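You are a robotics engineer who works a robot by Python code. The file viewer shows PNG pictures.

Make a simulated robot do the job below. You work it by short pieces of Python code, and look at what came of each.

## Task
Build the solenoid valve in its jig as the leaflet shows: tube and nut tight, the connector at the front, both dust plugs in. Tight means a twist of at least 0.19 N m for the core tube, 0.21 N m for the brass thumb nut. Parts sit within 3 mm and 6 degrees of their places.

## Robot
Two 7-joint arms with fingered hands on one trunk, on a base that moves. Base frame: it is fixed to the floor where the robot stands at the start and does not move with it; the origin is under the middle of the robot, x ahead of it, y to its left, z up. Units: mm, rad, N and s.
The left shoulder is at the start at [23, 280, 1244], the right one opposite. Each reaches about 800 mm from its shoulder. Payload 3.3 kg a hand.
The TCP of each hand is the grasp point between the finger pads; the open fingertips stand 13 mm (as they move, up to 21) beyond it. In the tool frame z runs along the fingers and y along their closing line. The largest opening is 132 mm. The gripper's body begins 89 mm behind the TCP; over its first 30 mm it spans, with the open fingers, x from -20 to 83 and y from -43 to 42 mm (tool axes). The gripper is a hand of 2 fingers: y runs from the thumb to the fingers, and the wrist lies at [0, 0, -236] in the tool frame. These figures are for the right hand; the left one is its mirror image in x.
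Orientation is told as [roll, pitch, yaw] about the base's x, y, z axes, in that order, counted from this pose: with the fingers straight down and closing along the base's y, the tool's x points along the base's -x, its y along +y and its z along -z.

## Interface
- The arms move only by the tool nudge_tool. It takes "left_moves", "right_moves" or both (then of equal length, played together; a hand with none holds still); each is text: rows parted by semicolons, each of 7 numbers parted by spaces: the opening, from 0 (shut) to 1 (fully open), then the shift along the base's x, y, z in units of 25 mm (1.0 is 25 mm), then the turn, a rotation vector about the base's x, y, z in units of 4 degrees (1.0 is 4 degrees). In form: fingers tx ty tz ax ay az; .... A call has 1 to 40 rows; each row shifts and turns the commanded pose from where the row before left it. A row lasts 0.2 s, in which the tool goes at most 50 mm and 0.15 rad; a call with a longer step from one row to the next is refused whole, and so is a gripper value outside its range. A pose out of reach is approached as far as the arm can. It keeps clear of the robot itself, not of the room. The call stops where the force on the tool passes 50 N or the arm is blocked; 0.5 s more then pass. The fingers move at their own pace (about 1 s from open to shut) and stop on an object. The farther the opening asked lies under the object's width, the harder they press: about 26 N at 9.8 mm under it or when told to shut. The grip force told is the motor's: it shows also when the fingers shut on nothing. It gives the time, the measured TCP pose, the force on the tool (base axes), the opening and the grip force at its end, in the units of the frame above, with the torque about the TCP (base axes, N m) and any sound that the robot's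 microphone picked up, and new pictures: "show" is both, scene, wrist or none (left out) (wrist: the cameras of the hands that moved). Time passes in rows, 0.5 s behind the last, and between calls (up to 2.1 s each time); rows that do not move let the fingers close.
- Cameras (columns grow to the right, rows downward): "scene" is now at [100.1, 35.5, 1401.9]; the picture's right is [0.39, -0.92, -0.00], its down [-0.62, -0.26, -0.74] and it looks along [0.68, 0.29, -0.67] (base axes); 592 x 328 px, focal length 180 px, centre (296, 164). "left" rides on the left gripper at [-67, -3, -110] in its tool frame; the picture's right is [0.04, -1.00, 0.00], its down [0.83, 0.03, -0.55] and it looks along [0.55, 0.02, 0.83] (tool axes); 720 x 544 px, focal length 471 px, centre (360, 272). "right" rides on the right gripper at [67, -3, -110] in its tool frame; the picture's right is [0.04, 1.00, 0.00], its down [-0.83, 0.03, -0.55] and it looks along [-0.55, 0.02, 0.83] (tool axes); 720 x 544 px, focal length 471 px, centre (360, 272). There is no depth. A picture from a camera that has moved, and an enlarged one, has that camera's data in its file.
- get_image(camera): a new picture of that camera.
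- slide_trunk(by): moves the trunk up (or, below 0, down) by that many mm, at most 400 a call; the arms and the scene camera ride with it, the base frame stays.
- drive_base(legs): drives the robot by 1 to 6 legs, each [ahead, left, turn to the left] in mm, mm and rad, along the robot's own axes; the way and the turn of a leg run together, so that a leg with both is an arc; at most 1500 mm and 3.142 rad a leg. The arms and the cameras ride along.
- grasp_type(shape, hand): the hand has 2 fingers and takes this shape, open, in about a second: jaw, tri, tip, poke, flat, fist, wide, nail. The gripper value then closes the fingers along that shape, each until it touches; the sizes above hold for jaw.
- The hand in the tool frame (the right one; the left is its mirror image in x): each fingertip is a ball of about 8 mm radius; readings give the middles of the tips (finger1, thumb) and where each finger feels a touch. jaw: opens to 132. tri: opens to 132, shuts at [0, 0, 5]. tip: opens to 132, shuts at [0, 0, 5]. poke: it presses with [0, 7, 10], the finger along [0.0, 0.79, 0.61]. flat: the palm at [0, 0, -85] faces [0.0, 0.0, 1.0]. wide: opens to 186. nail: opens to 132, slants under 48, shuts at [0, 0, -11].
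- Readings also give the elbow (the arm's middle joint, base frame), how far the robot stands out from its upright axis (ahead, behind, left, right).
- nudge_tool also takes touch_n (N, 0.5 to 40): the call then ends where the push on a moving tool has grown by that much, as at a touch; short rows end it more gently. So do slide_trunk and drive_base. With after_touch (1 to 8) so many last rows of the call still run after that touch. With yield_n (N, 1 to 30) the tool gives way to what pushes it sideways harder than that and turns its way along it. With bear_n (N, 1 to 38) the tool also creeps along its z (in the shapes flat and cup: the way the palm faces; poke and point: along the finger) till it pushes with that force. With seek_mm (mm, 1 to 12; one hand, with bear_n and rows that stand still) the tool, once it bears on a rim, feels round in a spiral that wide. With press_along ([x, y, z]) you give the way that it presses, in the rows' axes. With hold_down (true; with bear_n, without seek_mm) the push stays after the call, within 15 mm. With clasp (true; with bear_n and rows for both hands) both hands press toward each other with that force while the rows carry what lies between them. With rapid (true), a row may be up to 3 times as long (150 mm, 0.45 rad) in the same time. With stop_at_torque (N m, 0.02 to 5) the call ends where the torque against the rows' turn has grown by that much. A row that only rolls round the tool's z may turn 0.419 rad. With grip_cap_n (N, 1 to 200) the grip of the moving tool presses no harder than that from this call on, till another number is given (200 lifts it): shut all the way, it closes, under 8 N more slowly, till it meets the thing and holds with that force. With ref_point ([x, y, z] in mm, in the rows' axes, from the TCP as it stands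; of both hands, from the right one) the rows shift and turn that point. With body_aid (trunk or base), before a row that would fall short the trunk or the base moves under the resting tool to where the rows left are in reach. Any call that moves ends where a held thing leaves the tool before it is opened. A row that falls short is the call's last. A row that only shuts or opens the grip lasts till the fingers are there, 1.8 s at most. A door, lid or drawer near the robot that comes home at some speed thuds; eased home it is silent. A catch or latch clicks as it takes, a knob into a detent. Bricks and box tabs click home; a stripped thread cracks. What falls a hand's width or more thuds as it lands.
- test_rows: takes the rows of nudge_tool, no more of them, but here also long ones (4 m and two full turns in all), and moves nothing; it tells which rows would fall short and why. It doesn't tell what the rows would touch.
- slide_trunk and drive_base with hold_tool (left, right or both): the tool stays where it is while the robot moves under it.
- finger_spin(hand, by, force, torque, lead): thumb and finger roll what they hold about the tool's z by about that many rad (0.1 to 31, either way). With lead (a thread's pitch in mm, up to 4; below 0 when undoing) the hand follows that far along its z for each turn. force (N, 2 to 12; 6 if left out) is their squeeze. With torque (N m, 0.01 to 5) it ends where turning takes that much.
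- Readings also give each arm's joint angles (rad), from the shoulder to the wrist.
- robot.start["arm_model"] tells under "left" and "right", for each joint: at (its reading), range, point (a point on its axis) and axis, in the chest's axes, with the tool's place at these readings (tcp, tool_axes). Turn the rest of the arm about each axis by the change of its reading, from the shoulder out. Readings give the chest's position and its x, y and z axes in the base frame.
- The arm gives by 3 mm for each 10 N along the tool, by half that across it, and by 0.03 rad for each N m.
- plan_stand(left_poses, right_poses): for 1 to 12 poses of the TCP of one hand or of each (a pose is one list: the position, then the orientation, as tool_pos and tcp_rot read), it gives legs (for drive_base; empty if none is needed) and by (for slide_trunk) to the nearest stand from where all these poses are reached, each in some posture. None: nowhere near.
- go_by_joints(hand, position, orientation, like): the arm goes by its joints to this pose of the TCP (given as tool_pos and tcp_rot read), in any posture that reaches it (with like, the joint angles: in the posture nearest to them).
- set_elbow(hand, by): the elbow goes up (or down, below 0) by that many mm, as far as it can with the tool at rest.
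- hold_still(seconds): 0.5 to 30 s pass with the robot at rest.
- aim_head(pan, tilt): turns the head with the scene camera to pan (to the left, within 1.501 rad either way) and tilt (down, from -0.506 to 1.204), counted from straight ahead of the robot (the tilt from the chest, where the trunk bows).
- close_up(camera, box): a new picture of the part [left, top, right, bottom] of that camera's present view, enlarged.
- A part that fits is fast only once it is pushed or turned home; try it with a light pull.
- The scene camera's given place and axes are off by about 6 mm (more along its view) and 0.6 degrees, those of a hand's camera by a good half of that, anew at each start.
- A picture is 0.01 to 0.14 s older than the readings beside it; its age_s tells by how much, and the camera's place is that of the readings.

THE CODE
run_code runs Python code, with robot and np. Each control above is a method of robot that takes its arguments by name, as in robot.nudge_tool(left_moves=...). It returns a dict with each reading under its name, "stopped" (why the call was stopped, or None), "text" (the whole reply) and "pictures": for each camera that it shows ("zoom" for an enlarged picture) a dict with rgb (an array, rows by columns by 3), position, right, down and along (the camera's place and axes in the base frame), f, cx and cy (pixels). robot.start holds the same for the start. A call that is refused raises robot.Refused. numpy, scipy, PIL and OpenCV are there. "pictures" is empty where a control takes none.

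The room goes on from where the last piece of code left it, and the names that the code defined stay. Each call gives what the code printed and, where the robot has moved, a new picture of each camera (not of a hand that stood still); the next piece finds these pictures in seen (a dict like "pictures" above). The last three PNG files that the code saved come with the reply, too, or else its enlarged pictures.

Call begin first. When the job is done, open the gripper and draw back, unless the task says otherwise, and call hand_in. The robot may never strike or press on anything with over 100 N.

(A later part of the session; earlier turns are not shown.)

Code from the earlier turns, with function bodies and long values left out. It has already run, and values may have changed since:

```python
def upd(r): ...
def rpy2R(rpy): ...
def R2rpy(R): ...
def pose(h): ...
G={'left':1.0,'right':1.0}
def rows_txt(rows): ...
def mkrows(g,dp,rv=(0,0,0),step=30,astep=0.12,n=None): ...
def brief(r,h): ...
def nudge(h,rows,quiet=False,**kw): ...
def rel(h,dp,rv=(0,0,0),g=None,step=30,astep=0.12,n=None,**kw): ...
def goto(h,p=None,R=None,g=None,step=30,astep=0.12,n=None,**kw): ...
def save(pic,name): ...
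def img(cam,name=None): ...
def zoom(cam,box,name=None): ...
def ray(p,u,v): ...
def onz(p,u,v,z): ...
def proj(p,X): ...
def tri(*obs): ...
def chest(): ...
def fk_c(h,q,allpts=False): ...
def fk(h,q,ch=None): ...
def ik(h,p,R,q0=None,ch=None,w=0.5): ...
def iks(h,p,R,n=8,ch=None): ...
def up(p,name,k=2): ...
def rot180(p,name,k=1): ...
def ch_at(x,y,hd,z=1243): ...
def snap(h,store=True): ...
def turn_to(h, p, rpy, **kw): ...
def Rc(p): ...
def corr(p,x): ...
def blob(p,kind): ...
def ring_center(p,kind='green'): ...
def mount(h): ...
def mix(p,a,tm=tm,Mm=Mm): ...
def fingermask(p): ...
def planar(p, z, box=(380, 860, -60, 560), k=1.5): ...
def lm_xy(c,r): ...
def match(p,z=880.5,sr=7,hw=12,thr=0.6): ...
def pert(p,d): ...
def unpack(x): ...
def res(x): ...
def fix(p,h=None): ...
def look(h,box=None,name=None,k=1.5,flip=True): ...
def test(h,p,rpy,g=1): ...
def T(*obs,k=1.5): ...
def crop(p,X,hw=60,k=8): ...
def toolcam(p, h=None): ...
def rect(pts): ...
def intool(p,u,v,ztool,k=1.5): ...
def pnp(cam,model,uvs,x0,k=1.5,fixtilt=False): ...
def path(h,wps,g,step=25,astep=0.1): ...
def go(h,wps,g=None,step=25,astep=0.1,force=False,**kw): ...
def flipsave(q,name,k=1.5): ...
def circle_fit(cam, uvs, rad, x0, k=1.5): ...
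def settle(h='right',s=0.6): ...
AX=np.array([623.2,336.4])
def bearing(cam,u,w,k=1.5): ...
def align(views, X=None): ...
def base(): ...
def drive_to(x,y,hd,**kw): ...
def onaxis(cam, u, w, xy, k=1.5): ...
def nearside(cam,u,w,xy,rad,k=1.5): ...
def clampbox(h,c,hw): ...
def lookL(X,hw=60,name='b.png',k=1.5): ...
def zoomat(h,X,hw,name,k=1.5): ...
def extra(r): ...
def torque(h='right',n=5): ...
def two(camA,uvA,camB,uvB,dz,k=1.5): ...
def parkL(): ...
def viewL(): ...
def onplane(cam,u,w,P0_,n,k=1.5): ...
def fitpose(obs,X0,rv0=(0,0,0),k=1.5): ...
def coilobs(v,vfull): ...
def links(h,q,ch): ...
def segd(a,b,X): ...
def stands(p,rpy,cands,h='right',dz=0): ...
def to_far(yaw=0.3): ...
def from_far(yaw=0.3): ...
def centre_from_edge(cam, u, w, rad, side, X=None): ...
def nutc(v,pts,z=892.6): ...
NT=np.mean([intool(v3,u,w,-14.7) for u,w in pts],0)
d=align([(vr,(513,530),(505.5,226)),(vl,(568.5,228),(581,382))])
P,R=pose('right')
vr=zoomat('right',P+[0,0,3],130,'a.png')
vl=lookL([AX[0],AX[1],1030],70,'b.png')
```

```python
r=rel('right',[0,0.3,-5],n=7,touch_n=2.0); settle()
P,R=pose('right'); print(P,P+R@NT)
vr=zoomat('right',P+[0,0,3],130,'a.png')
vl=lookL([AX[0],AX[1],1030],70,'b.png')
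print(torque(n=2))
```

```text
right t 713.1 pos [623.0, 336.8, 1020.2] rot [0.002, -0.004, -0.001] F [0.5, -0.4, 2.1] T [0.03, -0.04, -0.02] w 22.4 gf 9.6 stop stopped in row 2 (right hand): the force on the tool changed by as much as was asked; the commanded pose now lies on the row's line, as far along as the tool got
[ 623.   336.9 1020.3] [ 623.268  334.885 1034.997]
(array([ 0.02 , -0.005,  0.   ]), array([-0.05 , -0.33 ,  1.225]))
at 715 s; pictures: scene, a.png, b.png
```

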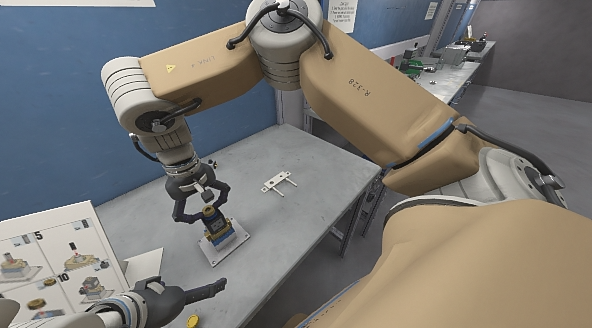

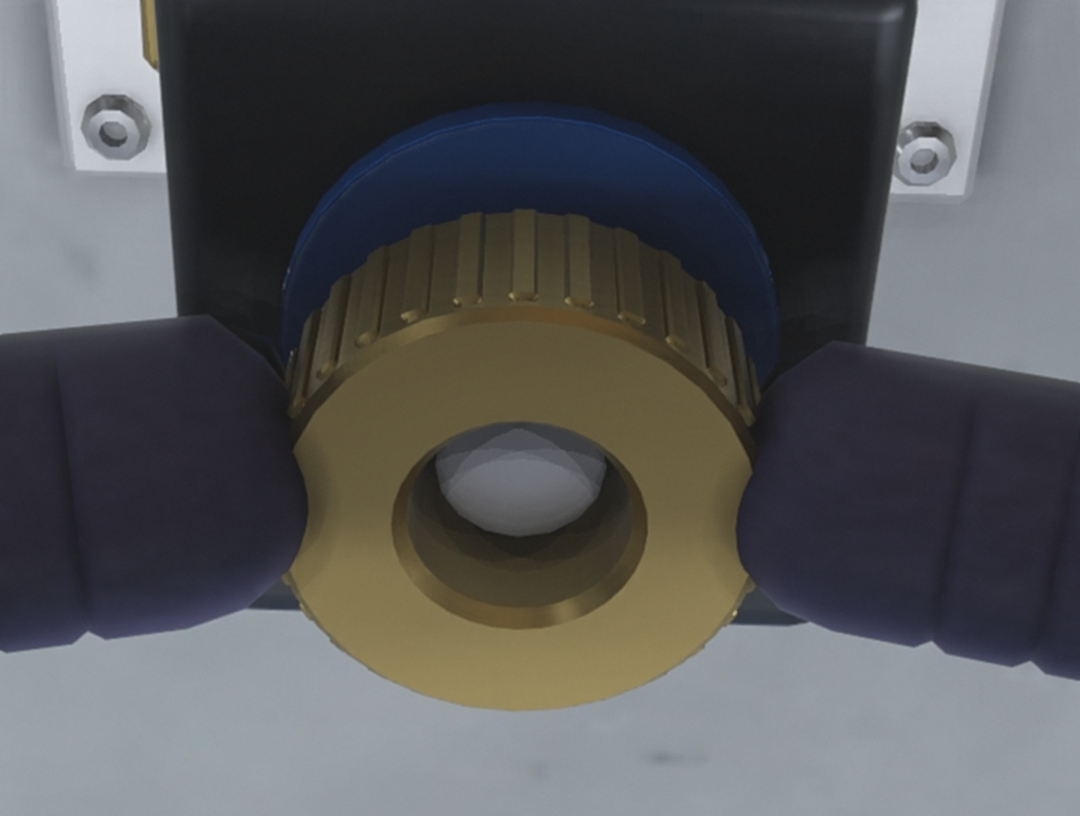

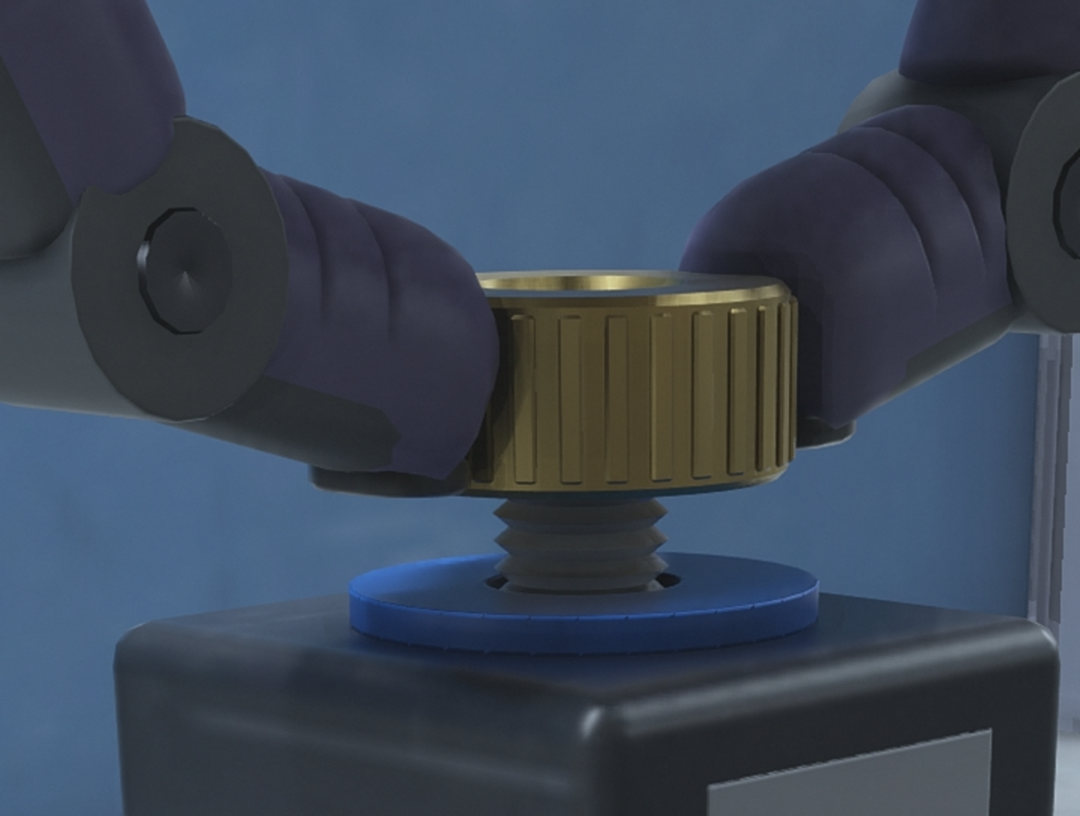

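```python
r=upd(robot.finger_spin(hand='right',by=6.3,force=6,torque=0.08,lead=1.75)); brief(r,'right'); extra(r)
settle()
P,R=pose('right'); print(P)
vr=zoomat('right',[AX[0],AX[1],1022],130,'a.png')
vl=lookL([AX[0],AX[1],1030],70,'b.png')
```

```text
right t 741.0 pos [624.9, 336.7, 1019.5] rot [-0.003, 0.004, -0.021] F [0.6, 1.1, 0.0] T [0.03, 0.02, 0.01] w 30.8 gf 0.1 stop None
['fingers rolled: 6.301', 'strokes: 3']
[ 624.9  336.7 1019.5]
at 742 s; pictures: scene, right, a.png, b.png
```

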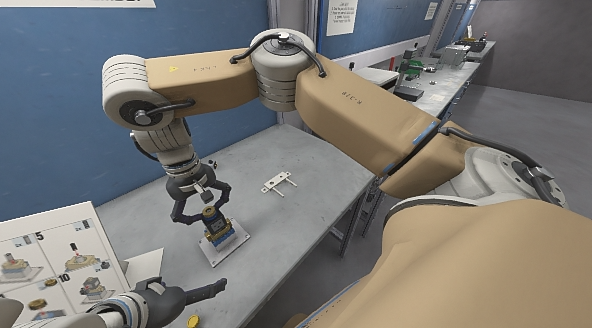

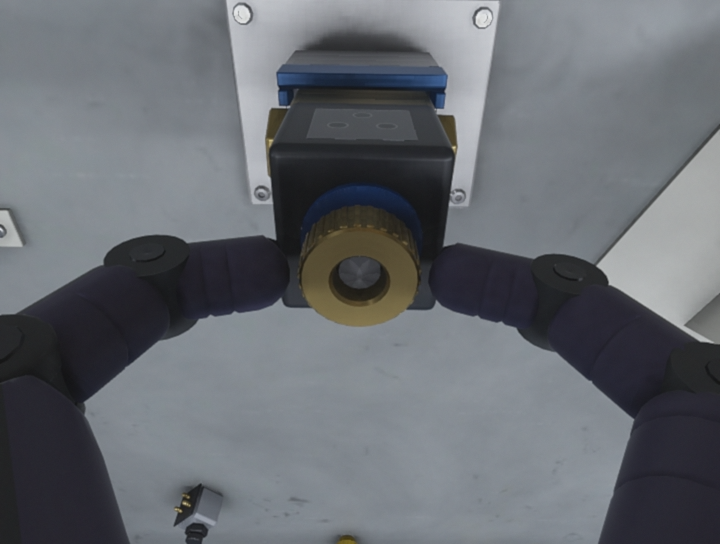

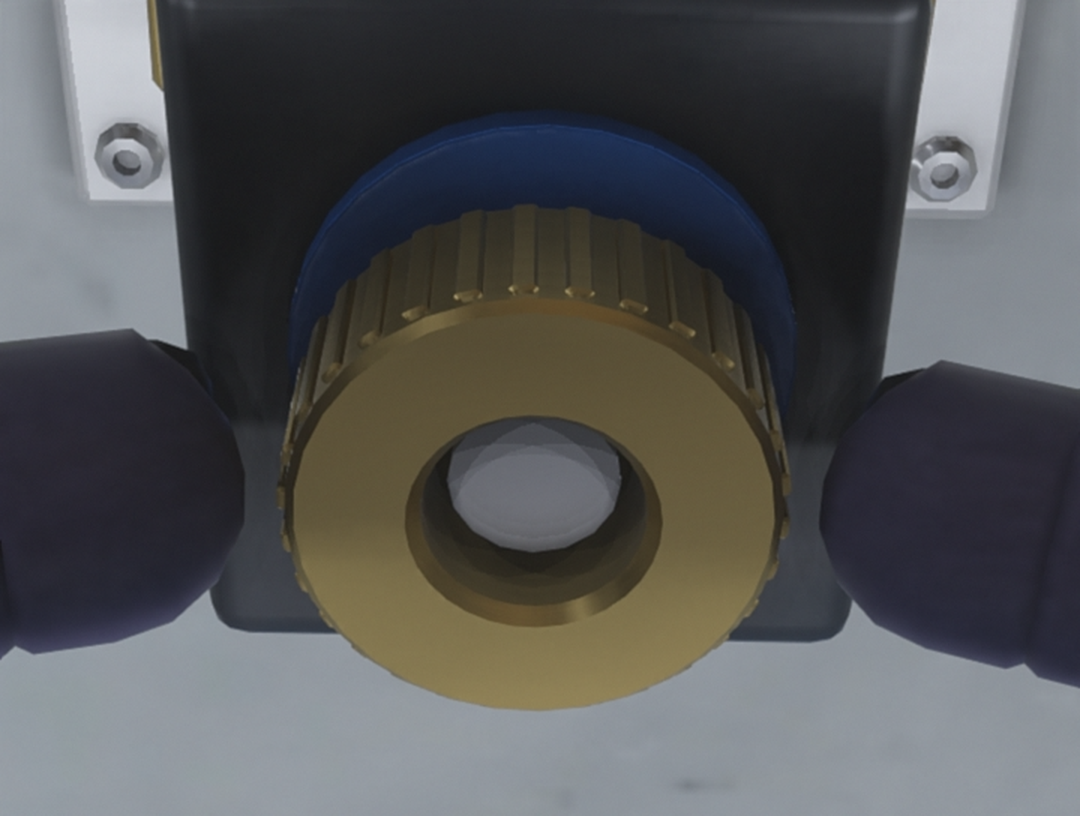

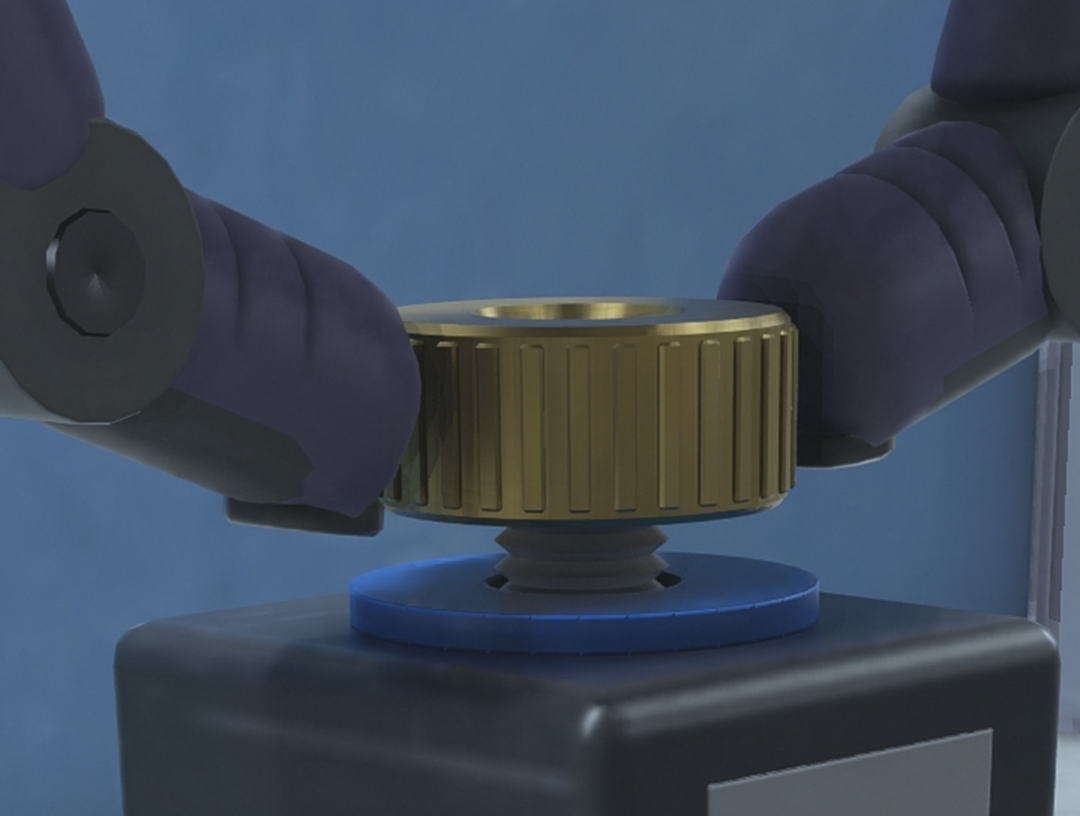

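```python
c,d=nutc(vr,[(405,517),(661,523),(533,415),(533,626)],1033.2); print(c,d)
P,R=pose('right'); m=P+R@[0,-1.2,-14]; print(m)
r=rel('right',[c[0]-m[0],c[1]-m[1],0.3],n=2); settle()
print(pose('right')[0])
r=upd(robot.finger_spin(hand='right',by=12.0,force=6,torque=0.08,lead=1.75)); brief(r,'right'); extra(r)
settle()
P,R=pose('right'); print(P)
vr=zoomat('right',[AX[0],AX[1],1022],130,'a.png')
vl=lookL([AX[0],AX[1],1030],70,'b.png')
```

```text
[ 623.906  335.907 1033.2  ] 14.643614310416195
[ 624.932  335.541 1033.503]
right t 742.9 pos [624.6, 337.0, 1018.1] rot [-0.005, 0.004, -0.02] F [1.8, -0.4, 1.0] T [0.02, 0.03, 0.0] w 23.7 gf 9.8 stop None
[ 624.6  336.9 1018.1]
right t 789.2 pos [625.0, 336.9, 1015.6] rot [0.001, 0.004, 0.548] F [-0.7, -0.1, 0.5] T [0.02, 0.03, -0.03] w 32.9 gf 0.2 stop None
['fingers rolled: 12.008', 'strokes: 5']
[ 625.   336.9 1015.6]
at 790 s; pictures: scene, right, a.png, b.png
```

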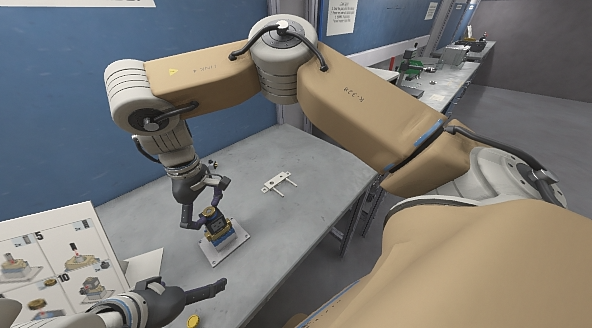

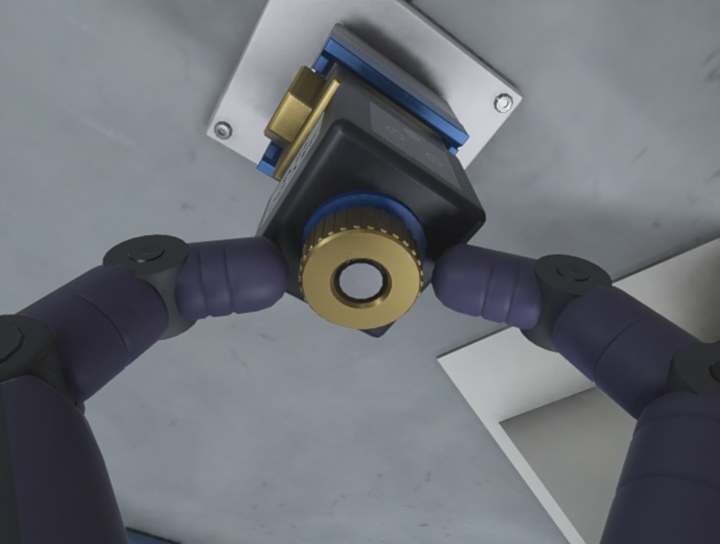

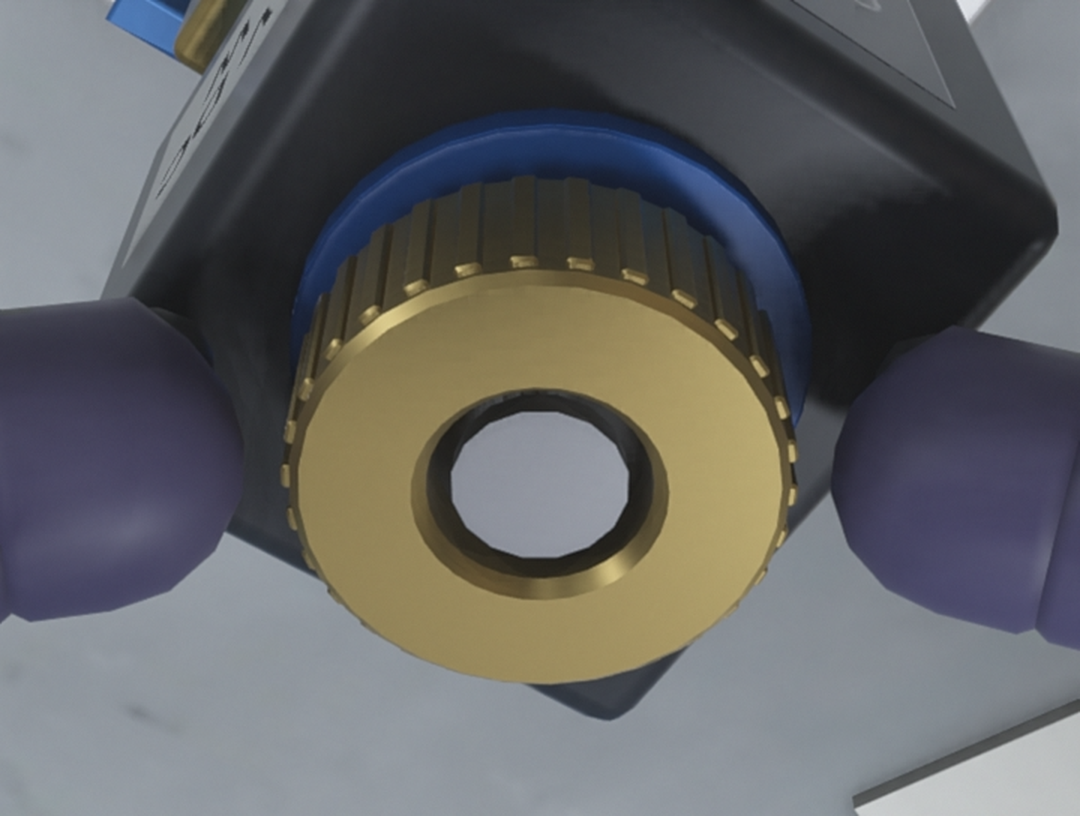

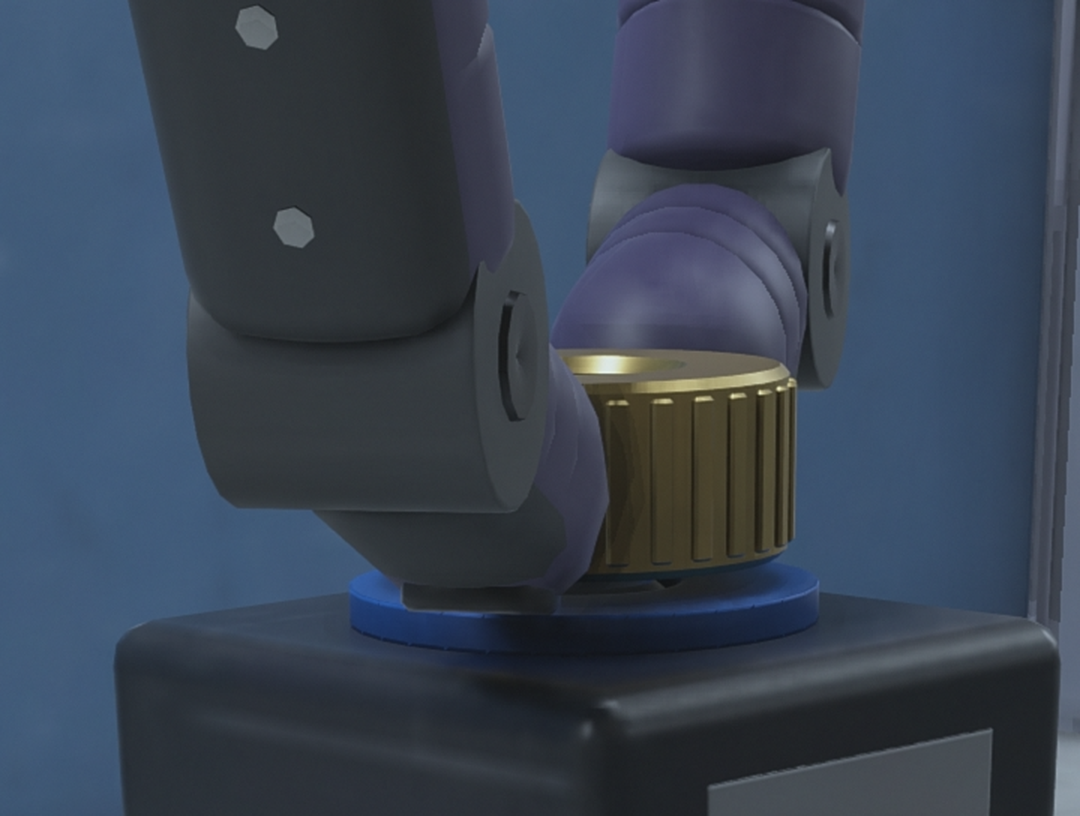

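```python
G['right']=0.26
c,d=nutc(vr,[(411,487),(668,493),(540,388),(540,598)],1030.2); print(c,d)
P,R=pose('right'); m=P+R@[0,-1.0,-14]; print(m)
r=rel('right',[c[0]-m[0],c[1]-m[1],1.0],n=2); settle()
print(pose('right')[0])
r=upd(robot.finger_spin(hand='right',by=4.0,force=6,torque=0.06,lead=1.75)); brief(r,'right'); extra(r)
settle()
P,R=pose('right'); print(P)
vr=zoomat('right',[AX[0],AX[1],1022],130,'a.png')
vl=lookL([AX[0],AX[1],1030],70,'b.png')
```

```text
[ 623.595  336.485 1030.2  ] 14.595358002651464
[ 625.576  336.064 1029.599]
right t 790.5 pos [621.8, 336.5, 1015.4] rot [-0.001, 0.004, 0.548] F [0.2, -0.5, -0.2] T [0.0, 0.02, -0.01] w 32.9 gf 0.0 stop None
[ 621.9  336.6 1015.5]
right t 808.7 pos [625.4, 336.8, 1013.5] rot [-0.008, 0.002, -0.295] F [0.4, 0.2, -0.3] T [0.04, -0.02, -0.02] w 32.3 gf 0.1 stop None
['fingers rolled: 3.997', 'strokes: 3']
[ 625.4  336.8 1013.5]
at 809 s; pictures: scene, right, a.png, b.png
```

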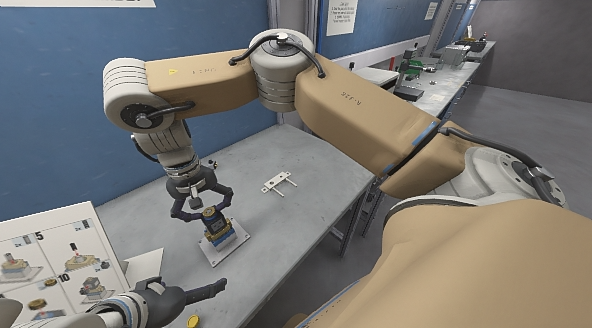

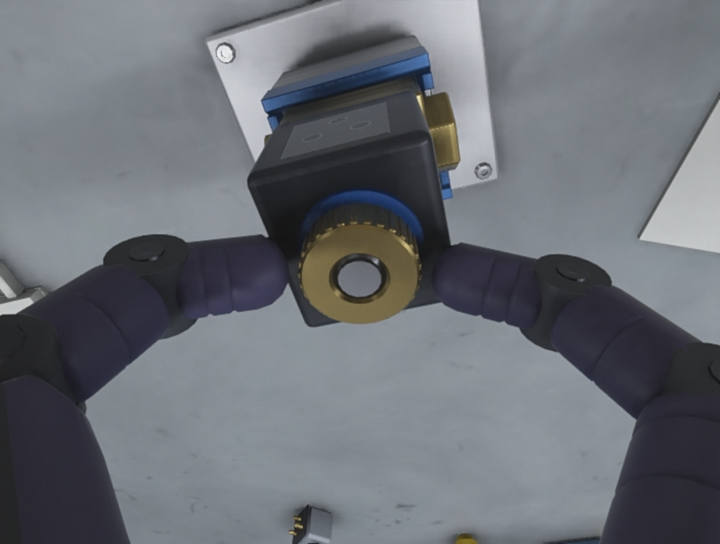

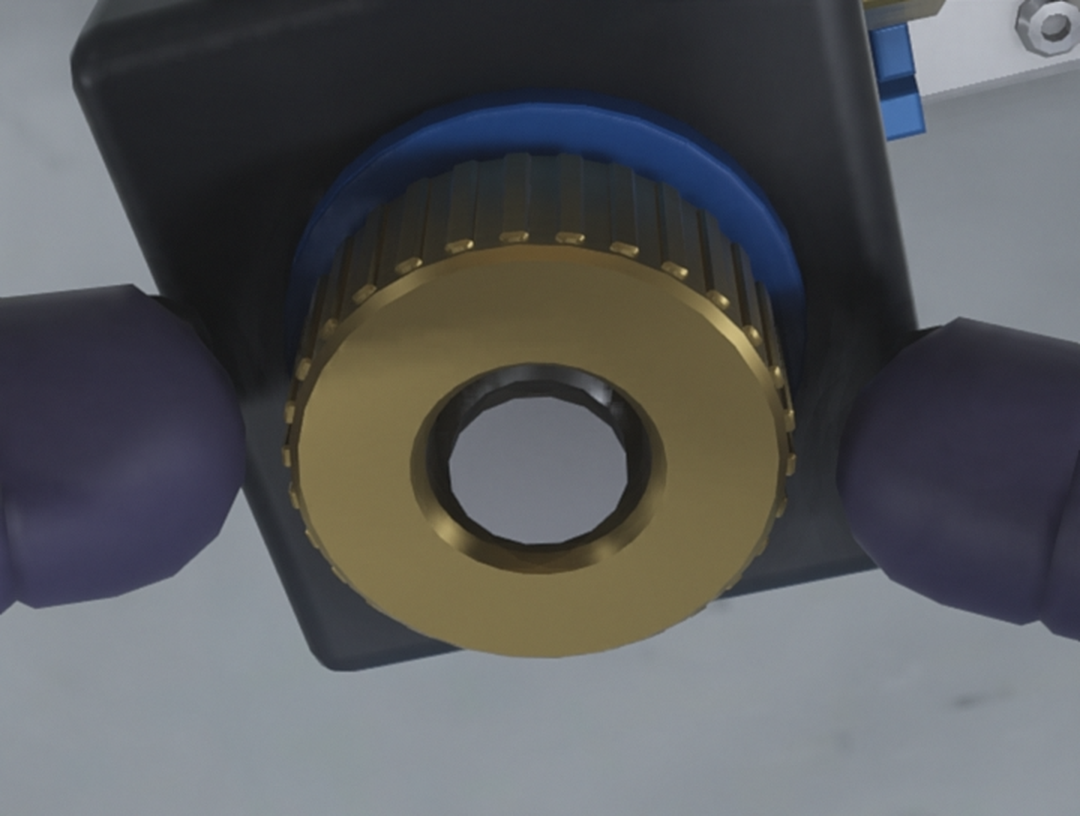

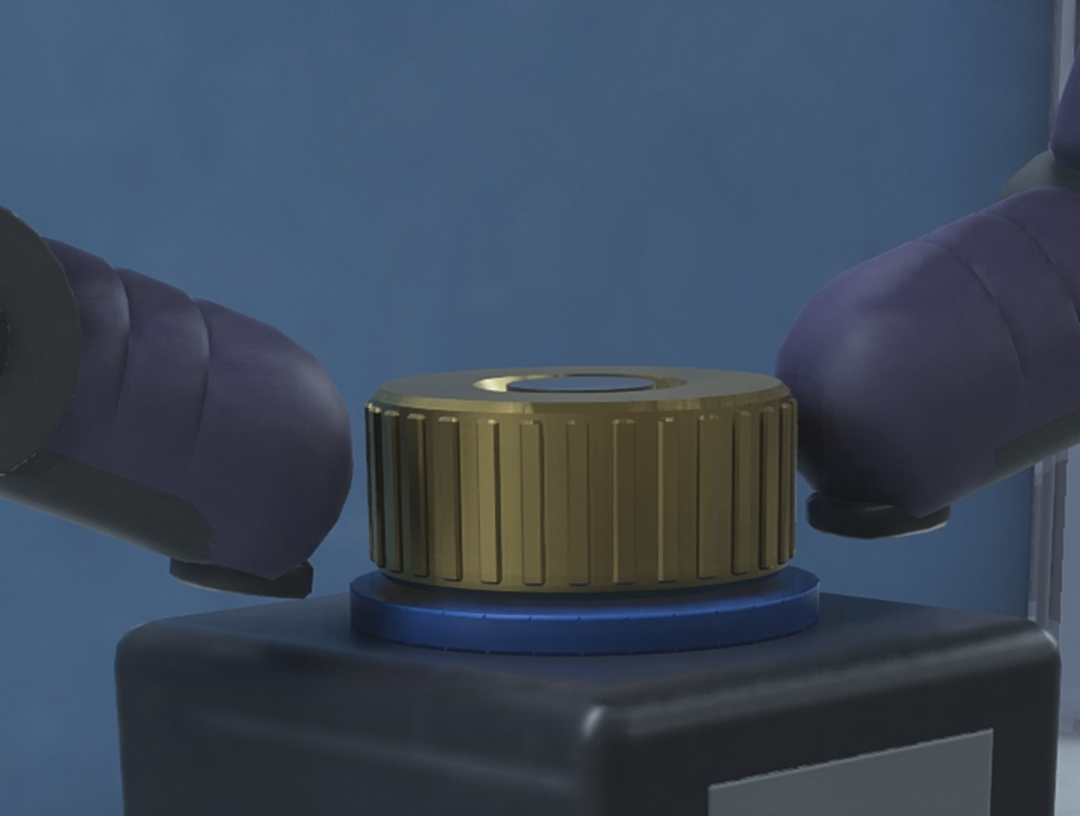

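```python
G['right']=0.27
c,d=nutc(vr,[(410,465),(666,471),(538,363),(538,573)],1029.3); print(c,d)
r=go('right',[([c[0]-0.5,c[1]+0.8,1015.5],[0,0,0.6])],astep=0.1); settle()
P,R=pose('right'); print(P)
vr=zoomat('right',[AX[0],AX[1],1022],130,'a.png')
print(proj(vr,P+R@[0,-1.0,-(1029.3-P[2])])*1.5)
vl=lookL([AX[0],AX[1],1000],120,'b.png')
```

```text
[ 622.566  336.494 1029.3  ] 14.461080420602682
right t 811.5 pos [620.6, 338.6, 1016.9] rot [0.0, -0.003, 0.604] F [0.4, 0.2, 0.1] T [0.02, -0.01, 0.0] w 34.0 gf 0.0 stop None
[ 620.6  338.6 1016.9]
[578.505 466.82 ]
at 812 s; pictures: scene, right, a.png, b.png
```

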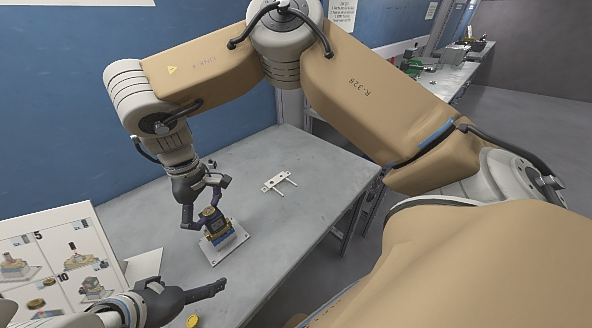

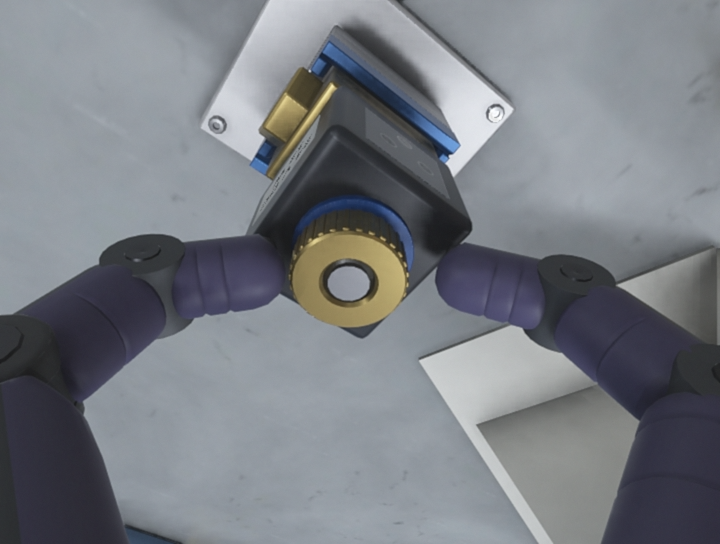

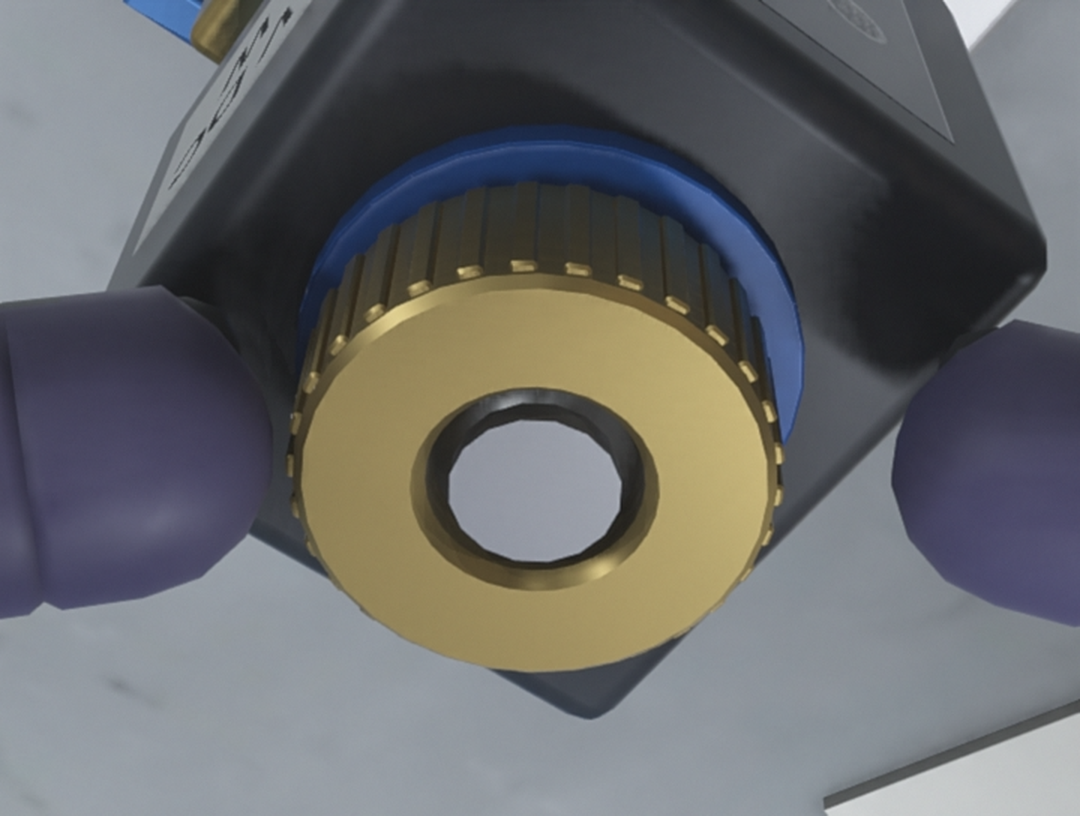

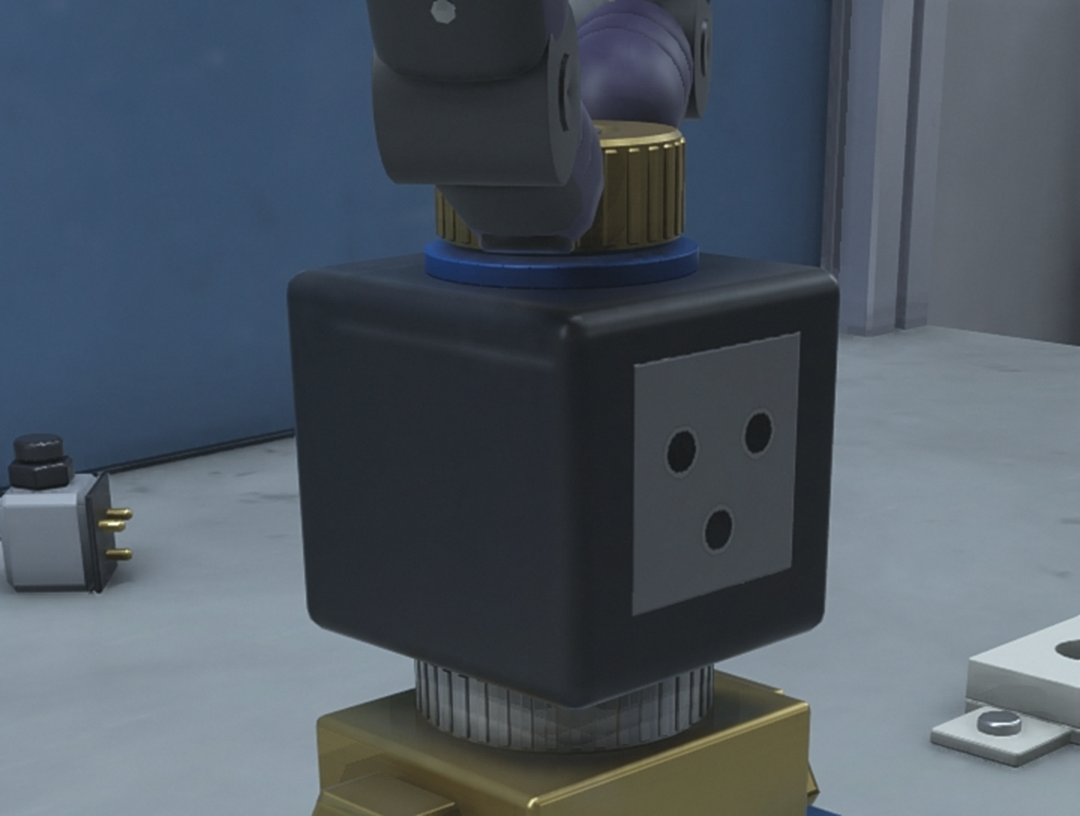

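```python
c,d=nutc(vr,[(411,484),(659,491),(535,387),(535,589)],1029.3); print(c,d)
m=P+R@[0,-1.0,-12]
r=rel('right',[c[0]-m[0],c[1]-m[1],-1.0],n=3); settle()
P,R=pose('right'); print(P)
vr=zoomat('right',[AX[0],AX[1],1022],130,'a.png')
print(proj(vr,P+R@[0,-1.0,-(1029.3-P[2])])*1.5)
```

```text
[ 623.981  336.71  1029.3  ] 14.597648534492732
right t 813.3 pos [624.8, 335.4, 1016.9] rot [-0.001, -0.002, 0.603] F [-0.7, -0.2, 0.0] T [0.0, 0.01, -0.03] w 34.0 gf 0.0 stop None
[ 624.7  335.5 1016.7]
[497.091 487.242]
at 814 s; pictures: scene, right, a.png
```

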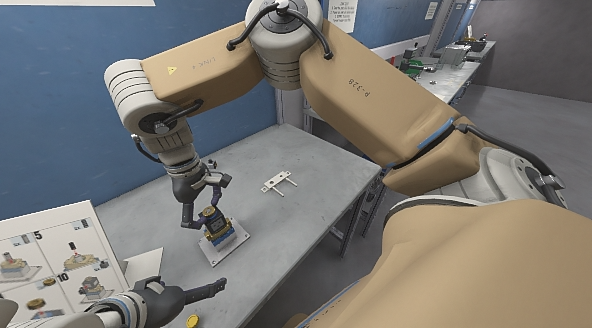

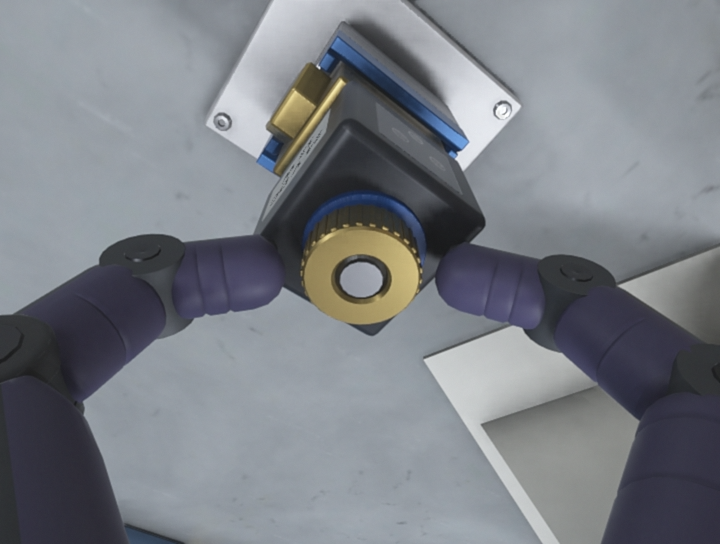

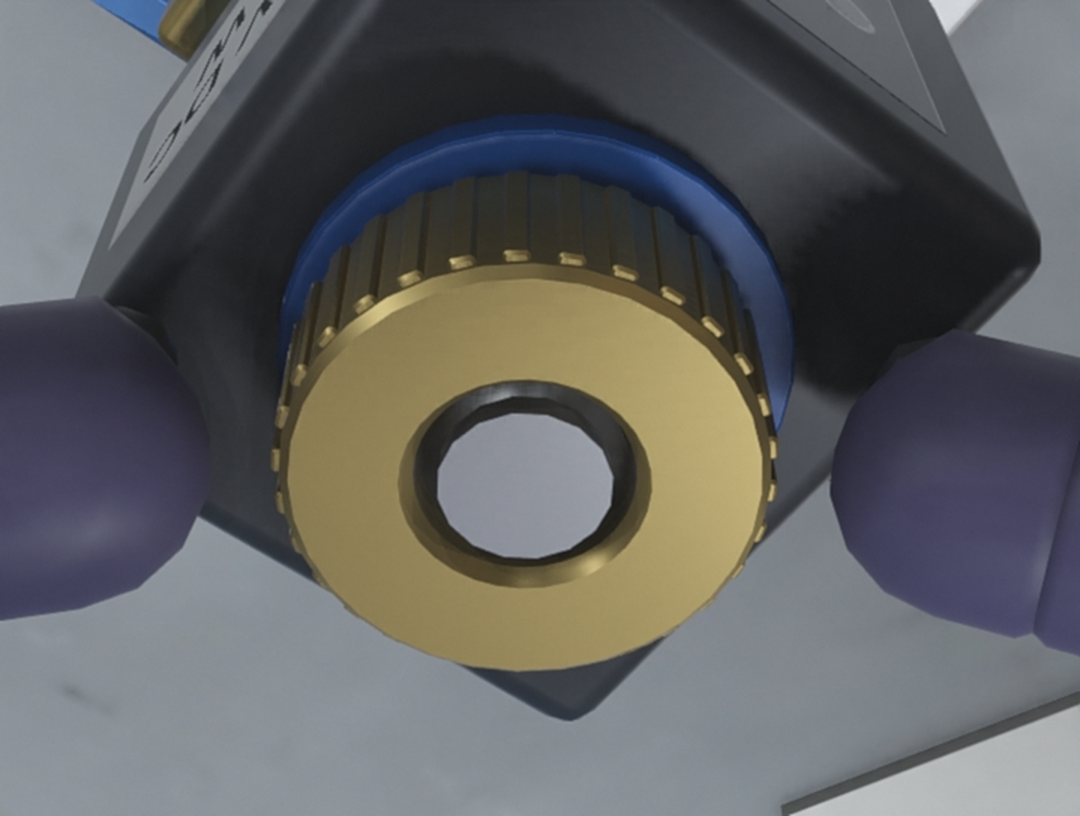

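```python
r=rel('right',[0,0,-1.7],n=2,touch_n=3); settle()
r=nudge('right',[[0,0,0,0,0,0,0]],grip_cap_n=10); settle()
t0,f0=torque(n=4); print('rest',t0,f0,pose('right')[0])
def yawof(h='right'):
    return np.arctan2(pose(h)[1][1,1],pose(h)[1][0,1])-np.pi/2
for i in range(12):
    r=nudge('right',mkrows(0,np.zeros(3),np.array([0,0,-0.1]),30,0.05,2),quiet=True)
    t,f=torque(n=3); print(i,round(yawof(),3),pose('right')[0],t.round(3),f.round(1))
    if t[2]>0.05: break
vr=zoomat('right',[AX[0],AX[1],1022],130,'a.png')
vl=lookL([AX[0],AX[1],1000],120,'b.png')
```

```text
right t 814.6 pos [624.0, 336.2, 1014.3] rot [-0.001, -0.002, 0.603] F [0.1, 0.6, -0.3] T [0.02, 0.0, 0.02] w 34.0 gf 0.1 stop None
right t 816.5 pos [623.5, 336.4, 1013.9] rot [-0.003, -0.002, 0.603] F [-0.8, 2.4, 0.5] T [0.01, -0.02, -0.05] w 22.9 gf 9.8 stop None
rest [-0.028  0.008 -0.028] [-0.482  2.405  0.035] [ 623.5  336.3 1013.9]
0 0.507 [ 623.9  337.2 1013.3] [-0.033  0.007  0.02 ] [-2.4  2.5  0.6]
1 0.404 [ 624.1  337.4 1013.3] [-0.033 -0.02   0.027] [-2.2  1.9  0.3]
2 0.3 [ 624.   337.3 1013.4] [-0.037  0.01   0.033] [-0.7  1.8 -0. ]
3 0.201 [ 623.4  337.4 1013.5] [-0.047 -0.013  0.02 ] [0.5 1.7 0.2]
4 0.104 [ 623.7  337.2 1013.5] [-0.06   0.003  0.017] [0.3 2.7 0.7]
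5 0.002 [ 623.4  337.2 1013.4] [-0.043  0.01   0.02 ] [1.3 2.1 0.1]
6 -0.095 [ 623.6  337.5 1013. ] [-0.037  0.003  0.003] [1.4 2.1 0. ]
7 -0.195 [ 623.5  337.5 1013.4] [-0.01   0.017  0.04 ] [1.5 1.7 0. ]
8 -0.295 [ 623.6  337.4 1013.3] [-0.03   0.023  0.027] [1.2 2.3 0. ]
9 -0.393 [ 623.6  337.2 1013.4] [-0.01   0.01   0.023] [ 1.3  2.2 -0.2]
10 -0.496 [ 623.8  337.6 1013.4] [0.027 0.01  0.02 ] [ 0.3  0.4 -0.1]
11 -0.6 [ 623.5  337.3 1013.1] [0.017 0.01  0.017] [2.1 1.6 0.1]
at 846 s; pictures: scene, right, a.png, b.png
```

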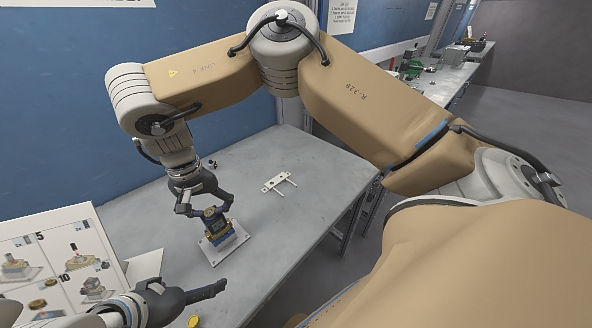

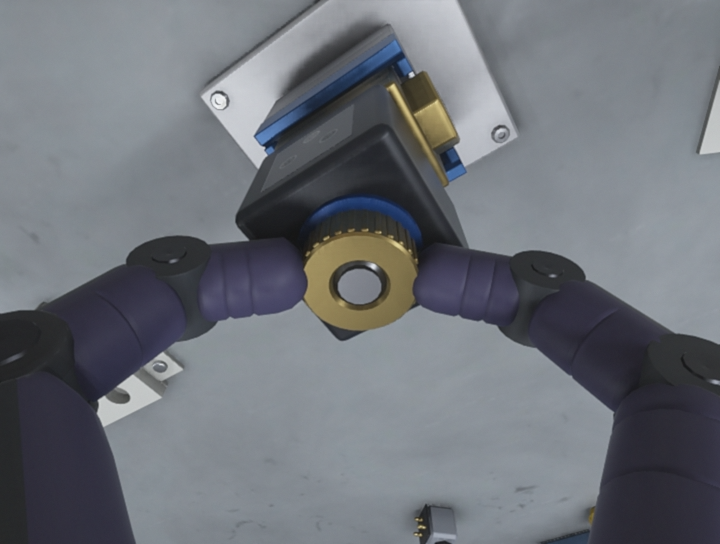

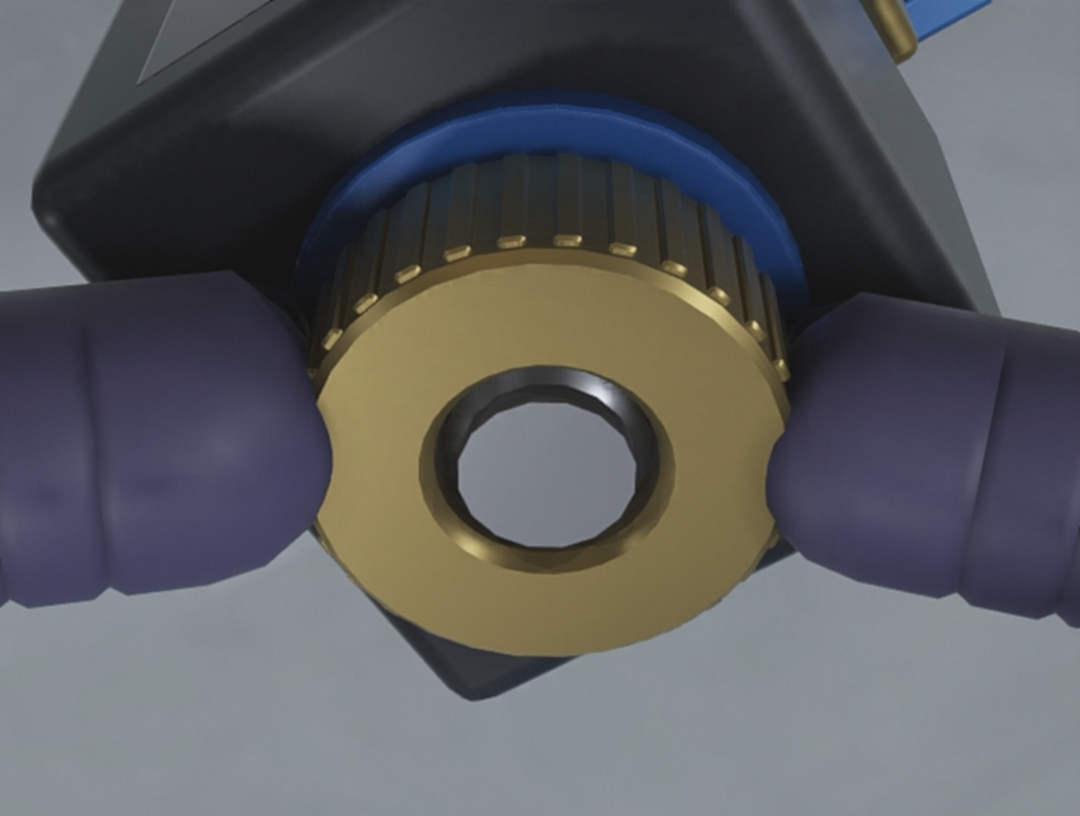

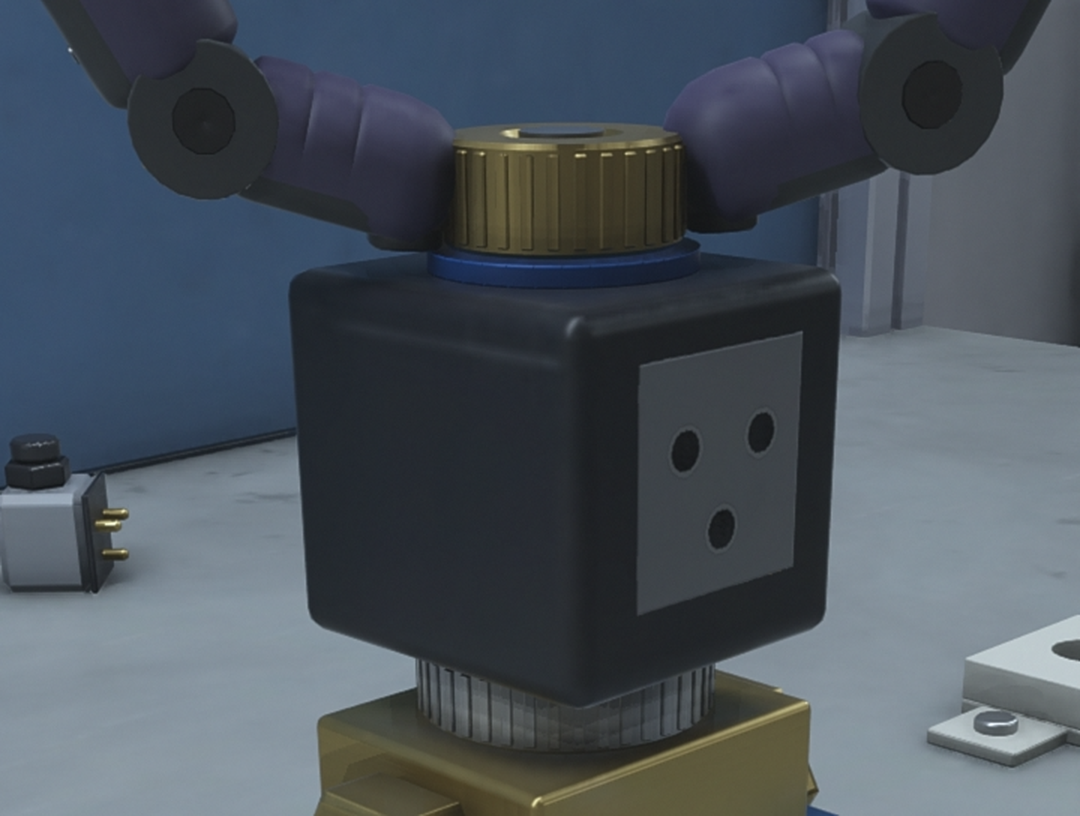

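```python
from scipy import ndimage as ndi
def nutfind(z=1028.8):
    v=zoomat('right',[AX[0],AX[1],1022],130,None)
    a=v['rgb'].astype(int); m=(a[...,0]-a[...,2]>25)&(a[...,1]-a[...,2]>15)
    m=ndi.binary_closing(m,iterations=2); lab,n=ndi.label(m); k=np.argmax(ndi.sum(m,lab,range(1,n+1)))+1; m=lab==k
    hole=ndi.binary_fill_holes(m)&~m; lab,n=ndi.label(hole); k=np.argmax(ndi.sum(hole,lab,range(1,n+1)))+1
    cy,cx=ndi.center_of_mass(lab==k)
    return onz(v,cx+0.5,cy+0.5,z),v
def recentre(zt=1014.6,tol=0.6,yt=-0.3):
    for i in range(4):
        c,v=nutfind(); P,R=pose('right'); m=P+R@[0,yt,-12]; d=np.array([c[0]-m[0],c[1]-m[1],zt-P[2]])
        print('off',d.round(2),'nut',c.round(1))
        if np.abs(d[:2]).max()<tol and abs(d[2])<0.8: return
        nudge('right',mkrows(G['right'],d*0.85,np.zeros(3),30,0.1,3),quiet=True); settle()
r=nudge('right',[[0.29,0,0,0,0,0,0]]); 
r=rel('right',[0,0,1.5],[0,0,1.2],astep=0.1); settle()
recentre()
r=nudge('right',[[0,0,0,0,0,0,0]],grip_cap_n=10); settle()
t0,f0=torque(n=4); print('rest',t0,f0,pose('right')[0])
for i in range(12):
    r=nudge('right',mkrows(0,np.zeros(3),np.array([0,0,-0.1]),30,0.05,2),quiet=True)
    t,f=torque(n=3); print(i,round(yawof(),3),pose('right')[0],t.round(3),f.round(1))
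    if t[2]>0.055: break
vr=zoomat('right',[AX[0],AX[1],1022],130,'a.png')
vl=lookL([AX[0],AX[1],1000],120,'b.png')
```

```text
right t 847.4 pos [623.6, 337.5, 1013.8] rot [-0.005, -0.005, -0.6] F [0.1, 0.4, -0.2] T [-0.02, 0.03, 0.02] w 39.2 gf 0.1 stop None
right t 850.1 pos [624.3, 336.3, 1015.3] rot [-0.005, 0.0, 0.606] F [-0.6, 0.1, -1.0] T [0.01, 0.03, 0.02] w 39.2 gf 0.1 stop None
off [-1.47 -0.87 -0.7 ] nut [ 622.9  335.3 1028.8]
off [-0.64 -0.48 -0.2 ] nut [ 623.4  335.3 1028.8]
off [ 0.34 -0.93  0.  ] nut [ 622.2  335.4 1028.8]
off [0.81 0.3  0.7 ] nut [ 621.6  335.4 1028.8]
right t 858.0 pos [622.4, 335.3, 1015.1] rot [-0.004, 0.0, 0.605] F [-1.5, -0.3, 0.6] T [-0.02, 0.0, -0.01] w 24.1 gf 9.7 stop None
rest [ 0.003 -0.01   0.003] [-1.84   0.037  0.143] [ 622.5  335.3 1015.3]
0 0.503 [ 622.8  335.5 1015. ] [ 0.013 -0.007  0.037] [-1.3  0.5  0.5]
1 0.406 [ 622.9  335.4 1014.9] [-0.01 -0.04  0.02] [-2.1  2.2  0.6]
2 0.303 [ 622.7  335.5 1015.1] [-0.033 -0.01   0.037] [-1.1  3.1  0.1]
3 0.205 [ 622.9  335.7 1015. ] [-0.043 -0.01   0.003] [-1.1  3.   0. ]
4 0.105 [ 622.9  335.7 1015. ] [-0.027 -0.01   0.04 ] [-0.9  3.2  0.4]
5 0.008 [ 622.9  335.6 1015.1] [-0.033 -0.017  0.03 ] [-0.8  3.3  0.4]
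6 -0.096 [ 623.   335.2 1015.2] [-0.05   0.013  0.03 ] [-0.6  2.9  0.3]
7 -0.195 [ 622.8  336.1 1015.1] [-0.023  0.     0.033] [0.2 2.4 0.2]
8 -0.29 [ 623.6  337.5 1015.4] [-0.06  -0.027  0.037] [-0.8  2.7  0.7]
9 -0.393 [ 623.6  337.1 1015.4] [-0.027  0.01   0.047] [-0.2  2.8  0.5]
10 -0.496 [ 623.5  337.1 1015.6] [-0.007 -0.007  0.05 ] [ 0.4  2.9 -0.1]
11 -0.592 [ 623.7  337.6 1015.2] [-0.03  -0.013  0.047] [0.4 2.2 0.1]
at 887 s; pictures: scene, a.png, b.png
```

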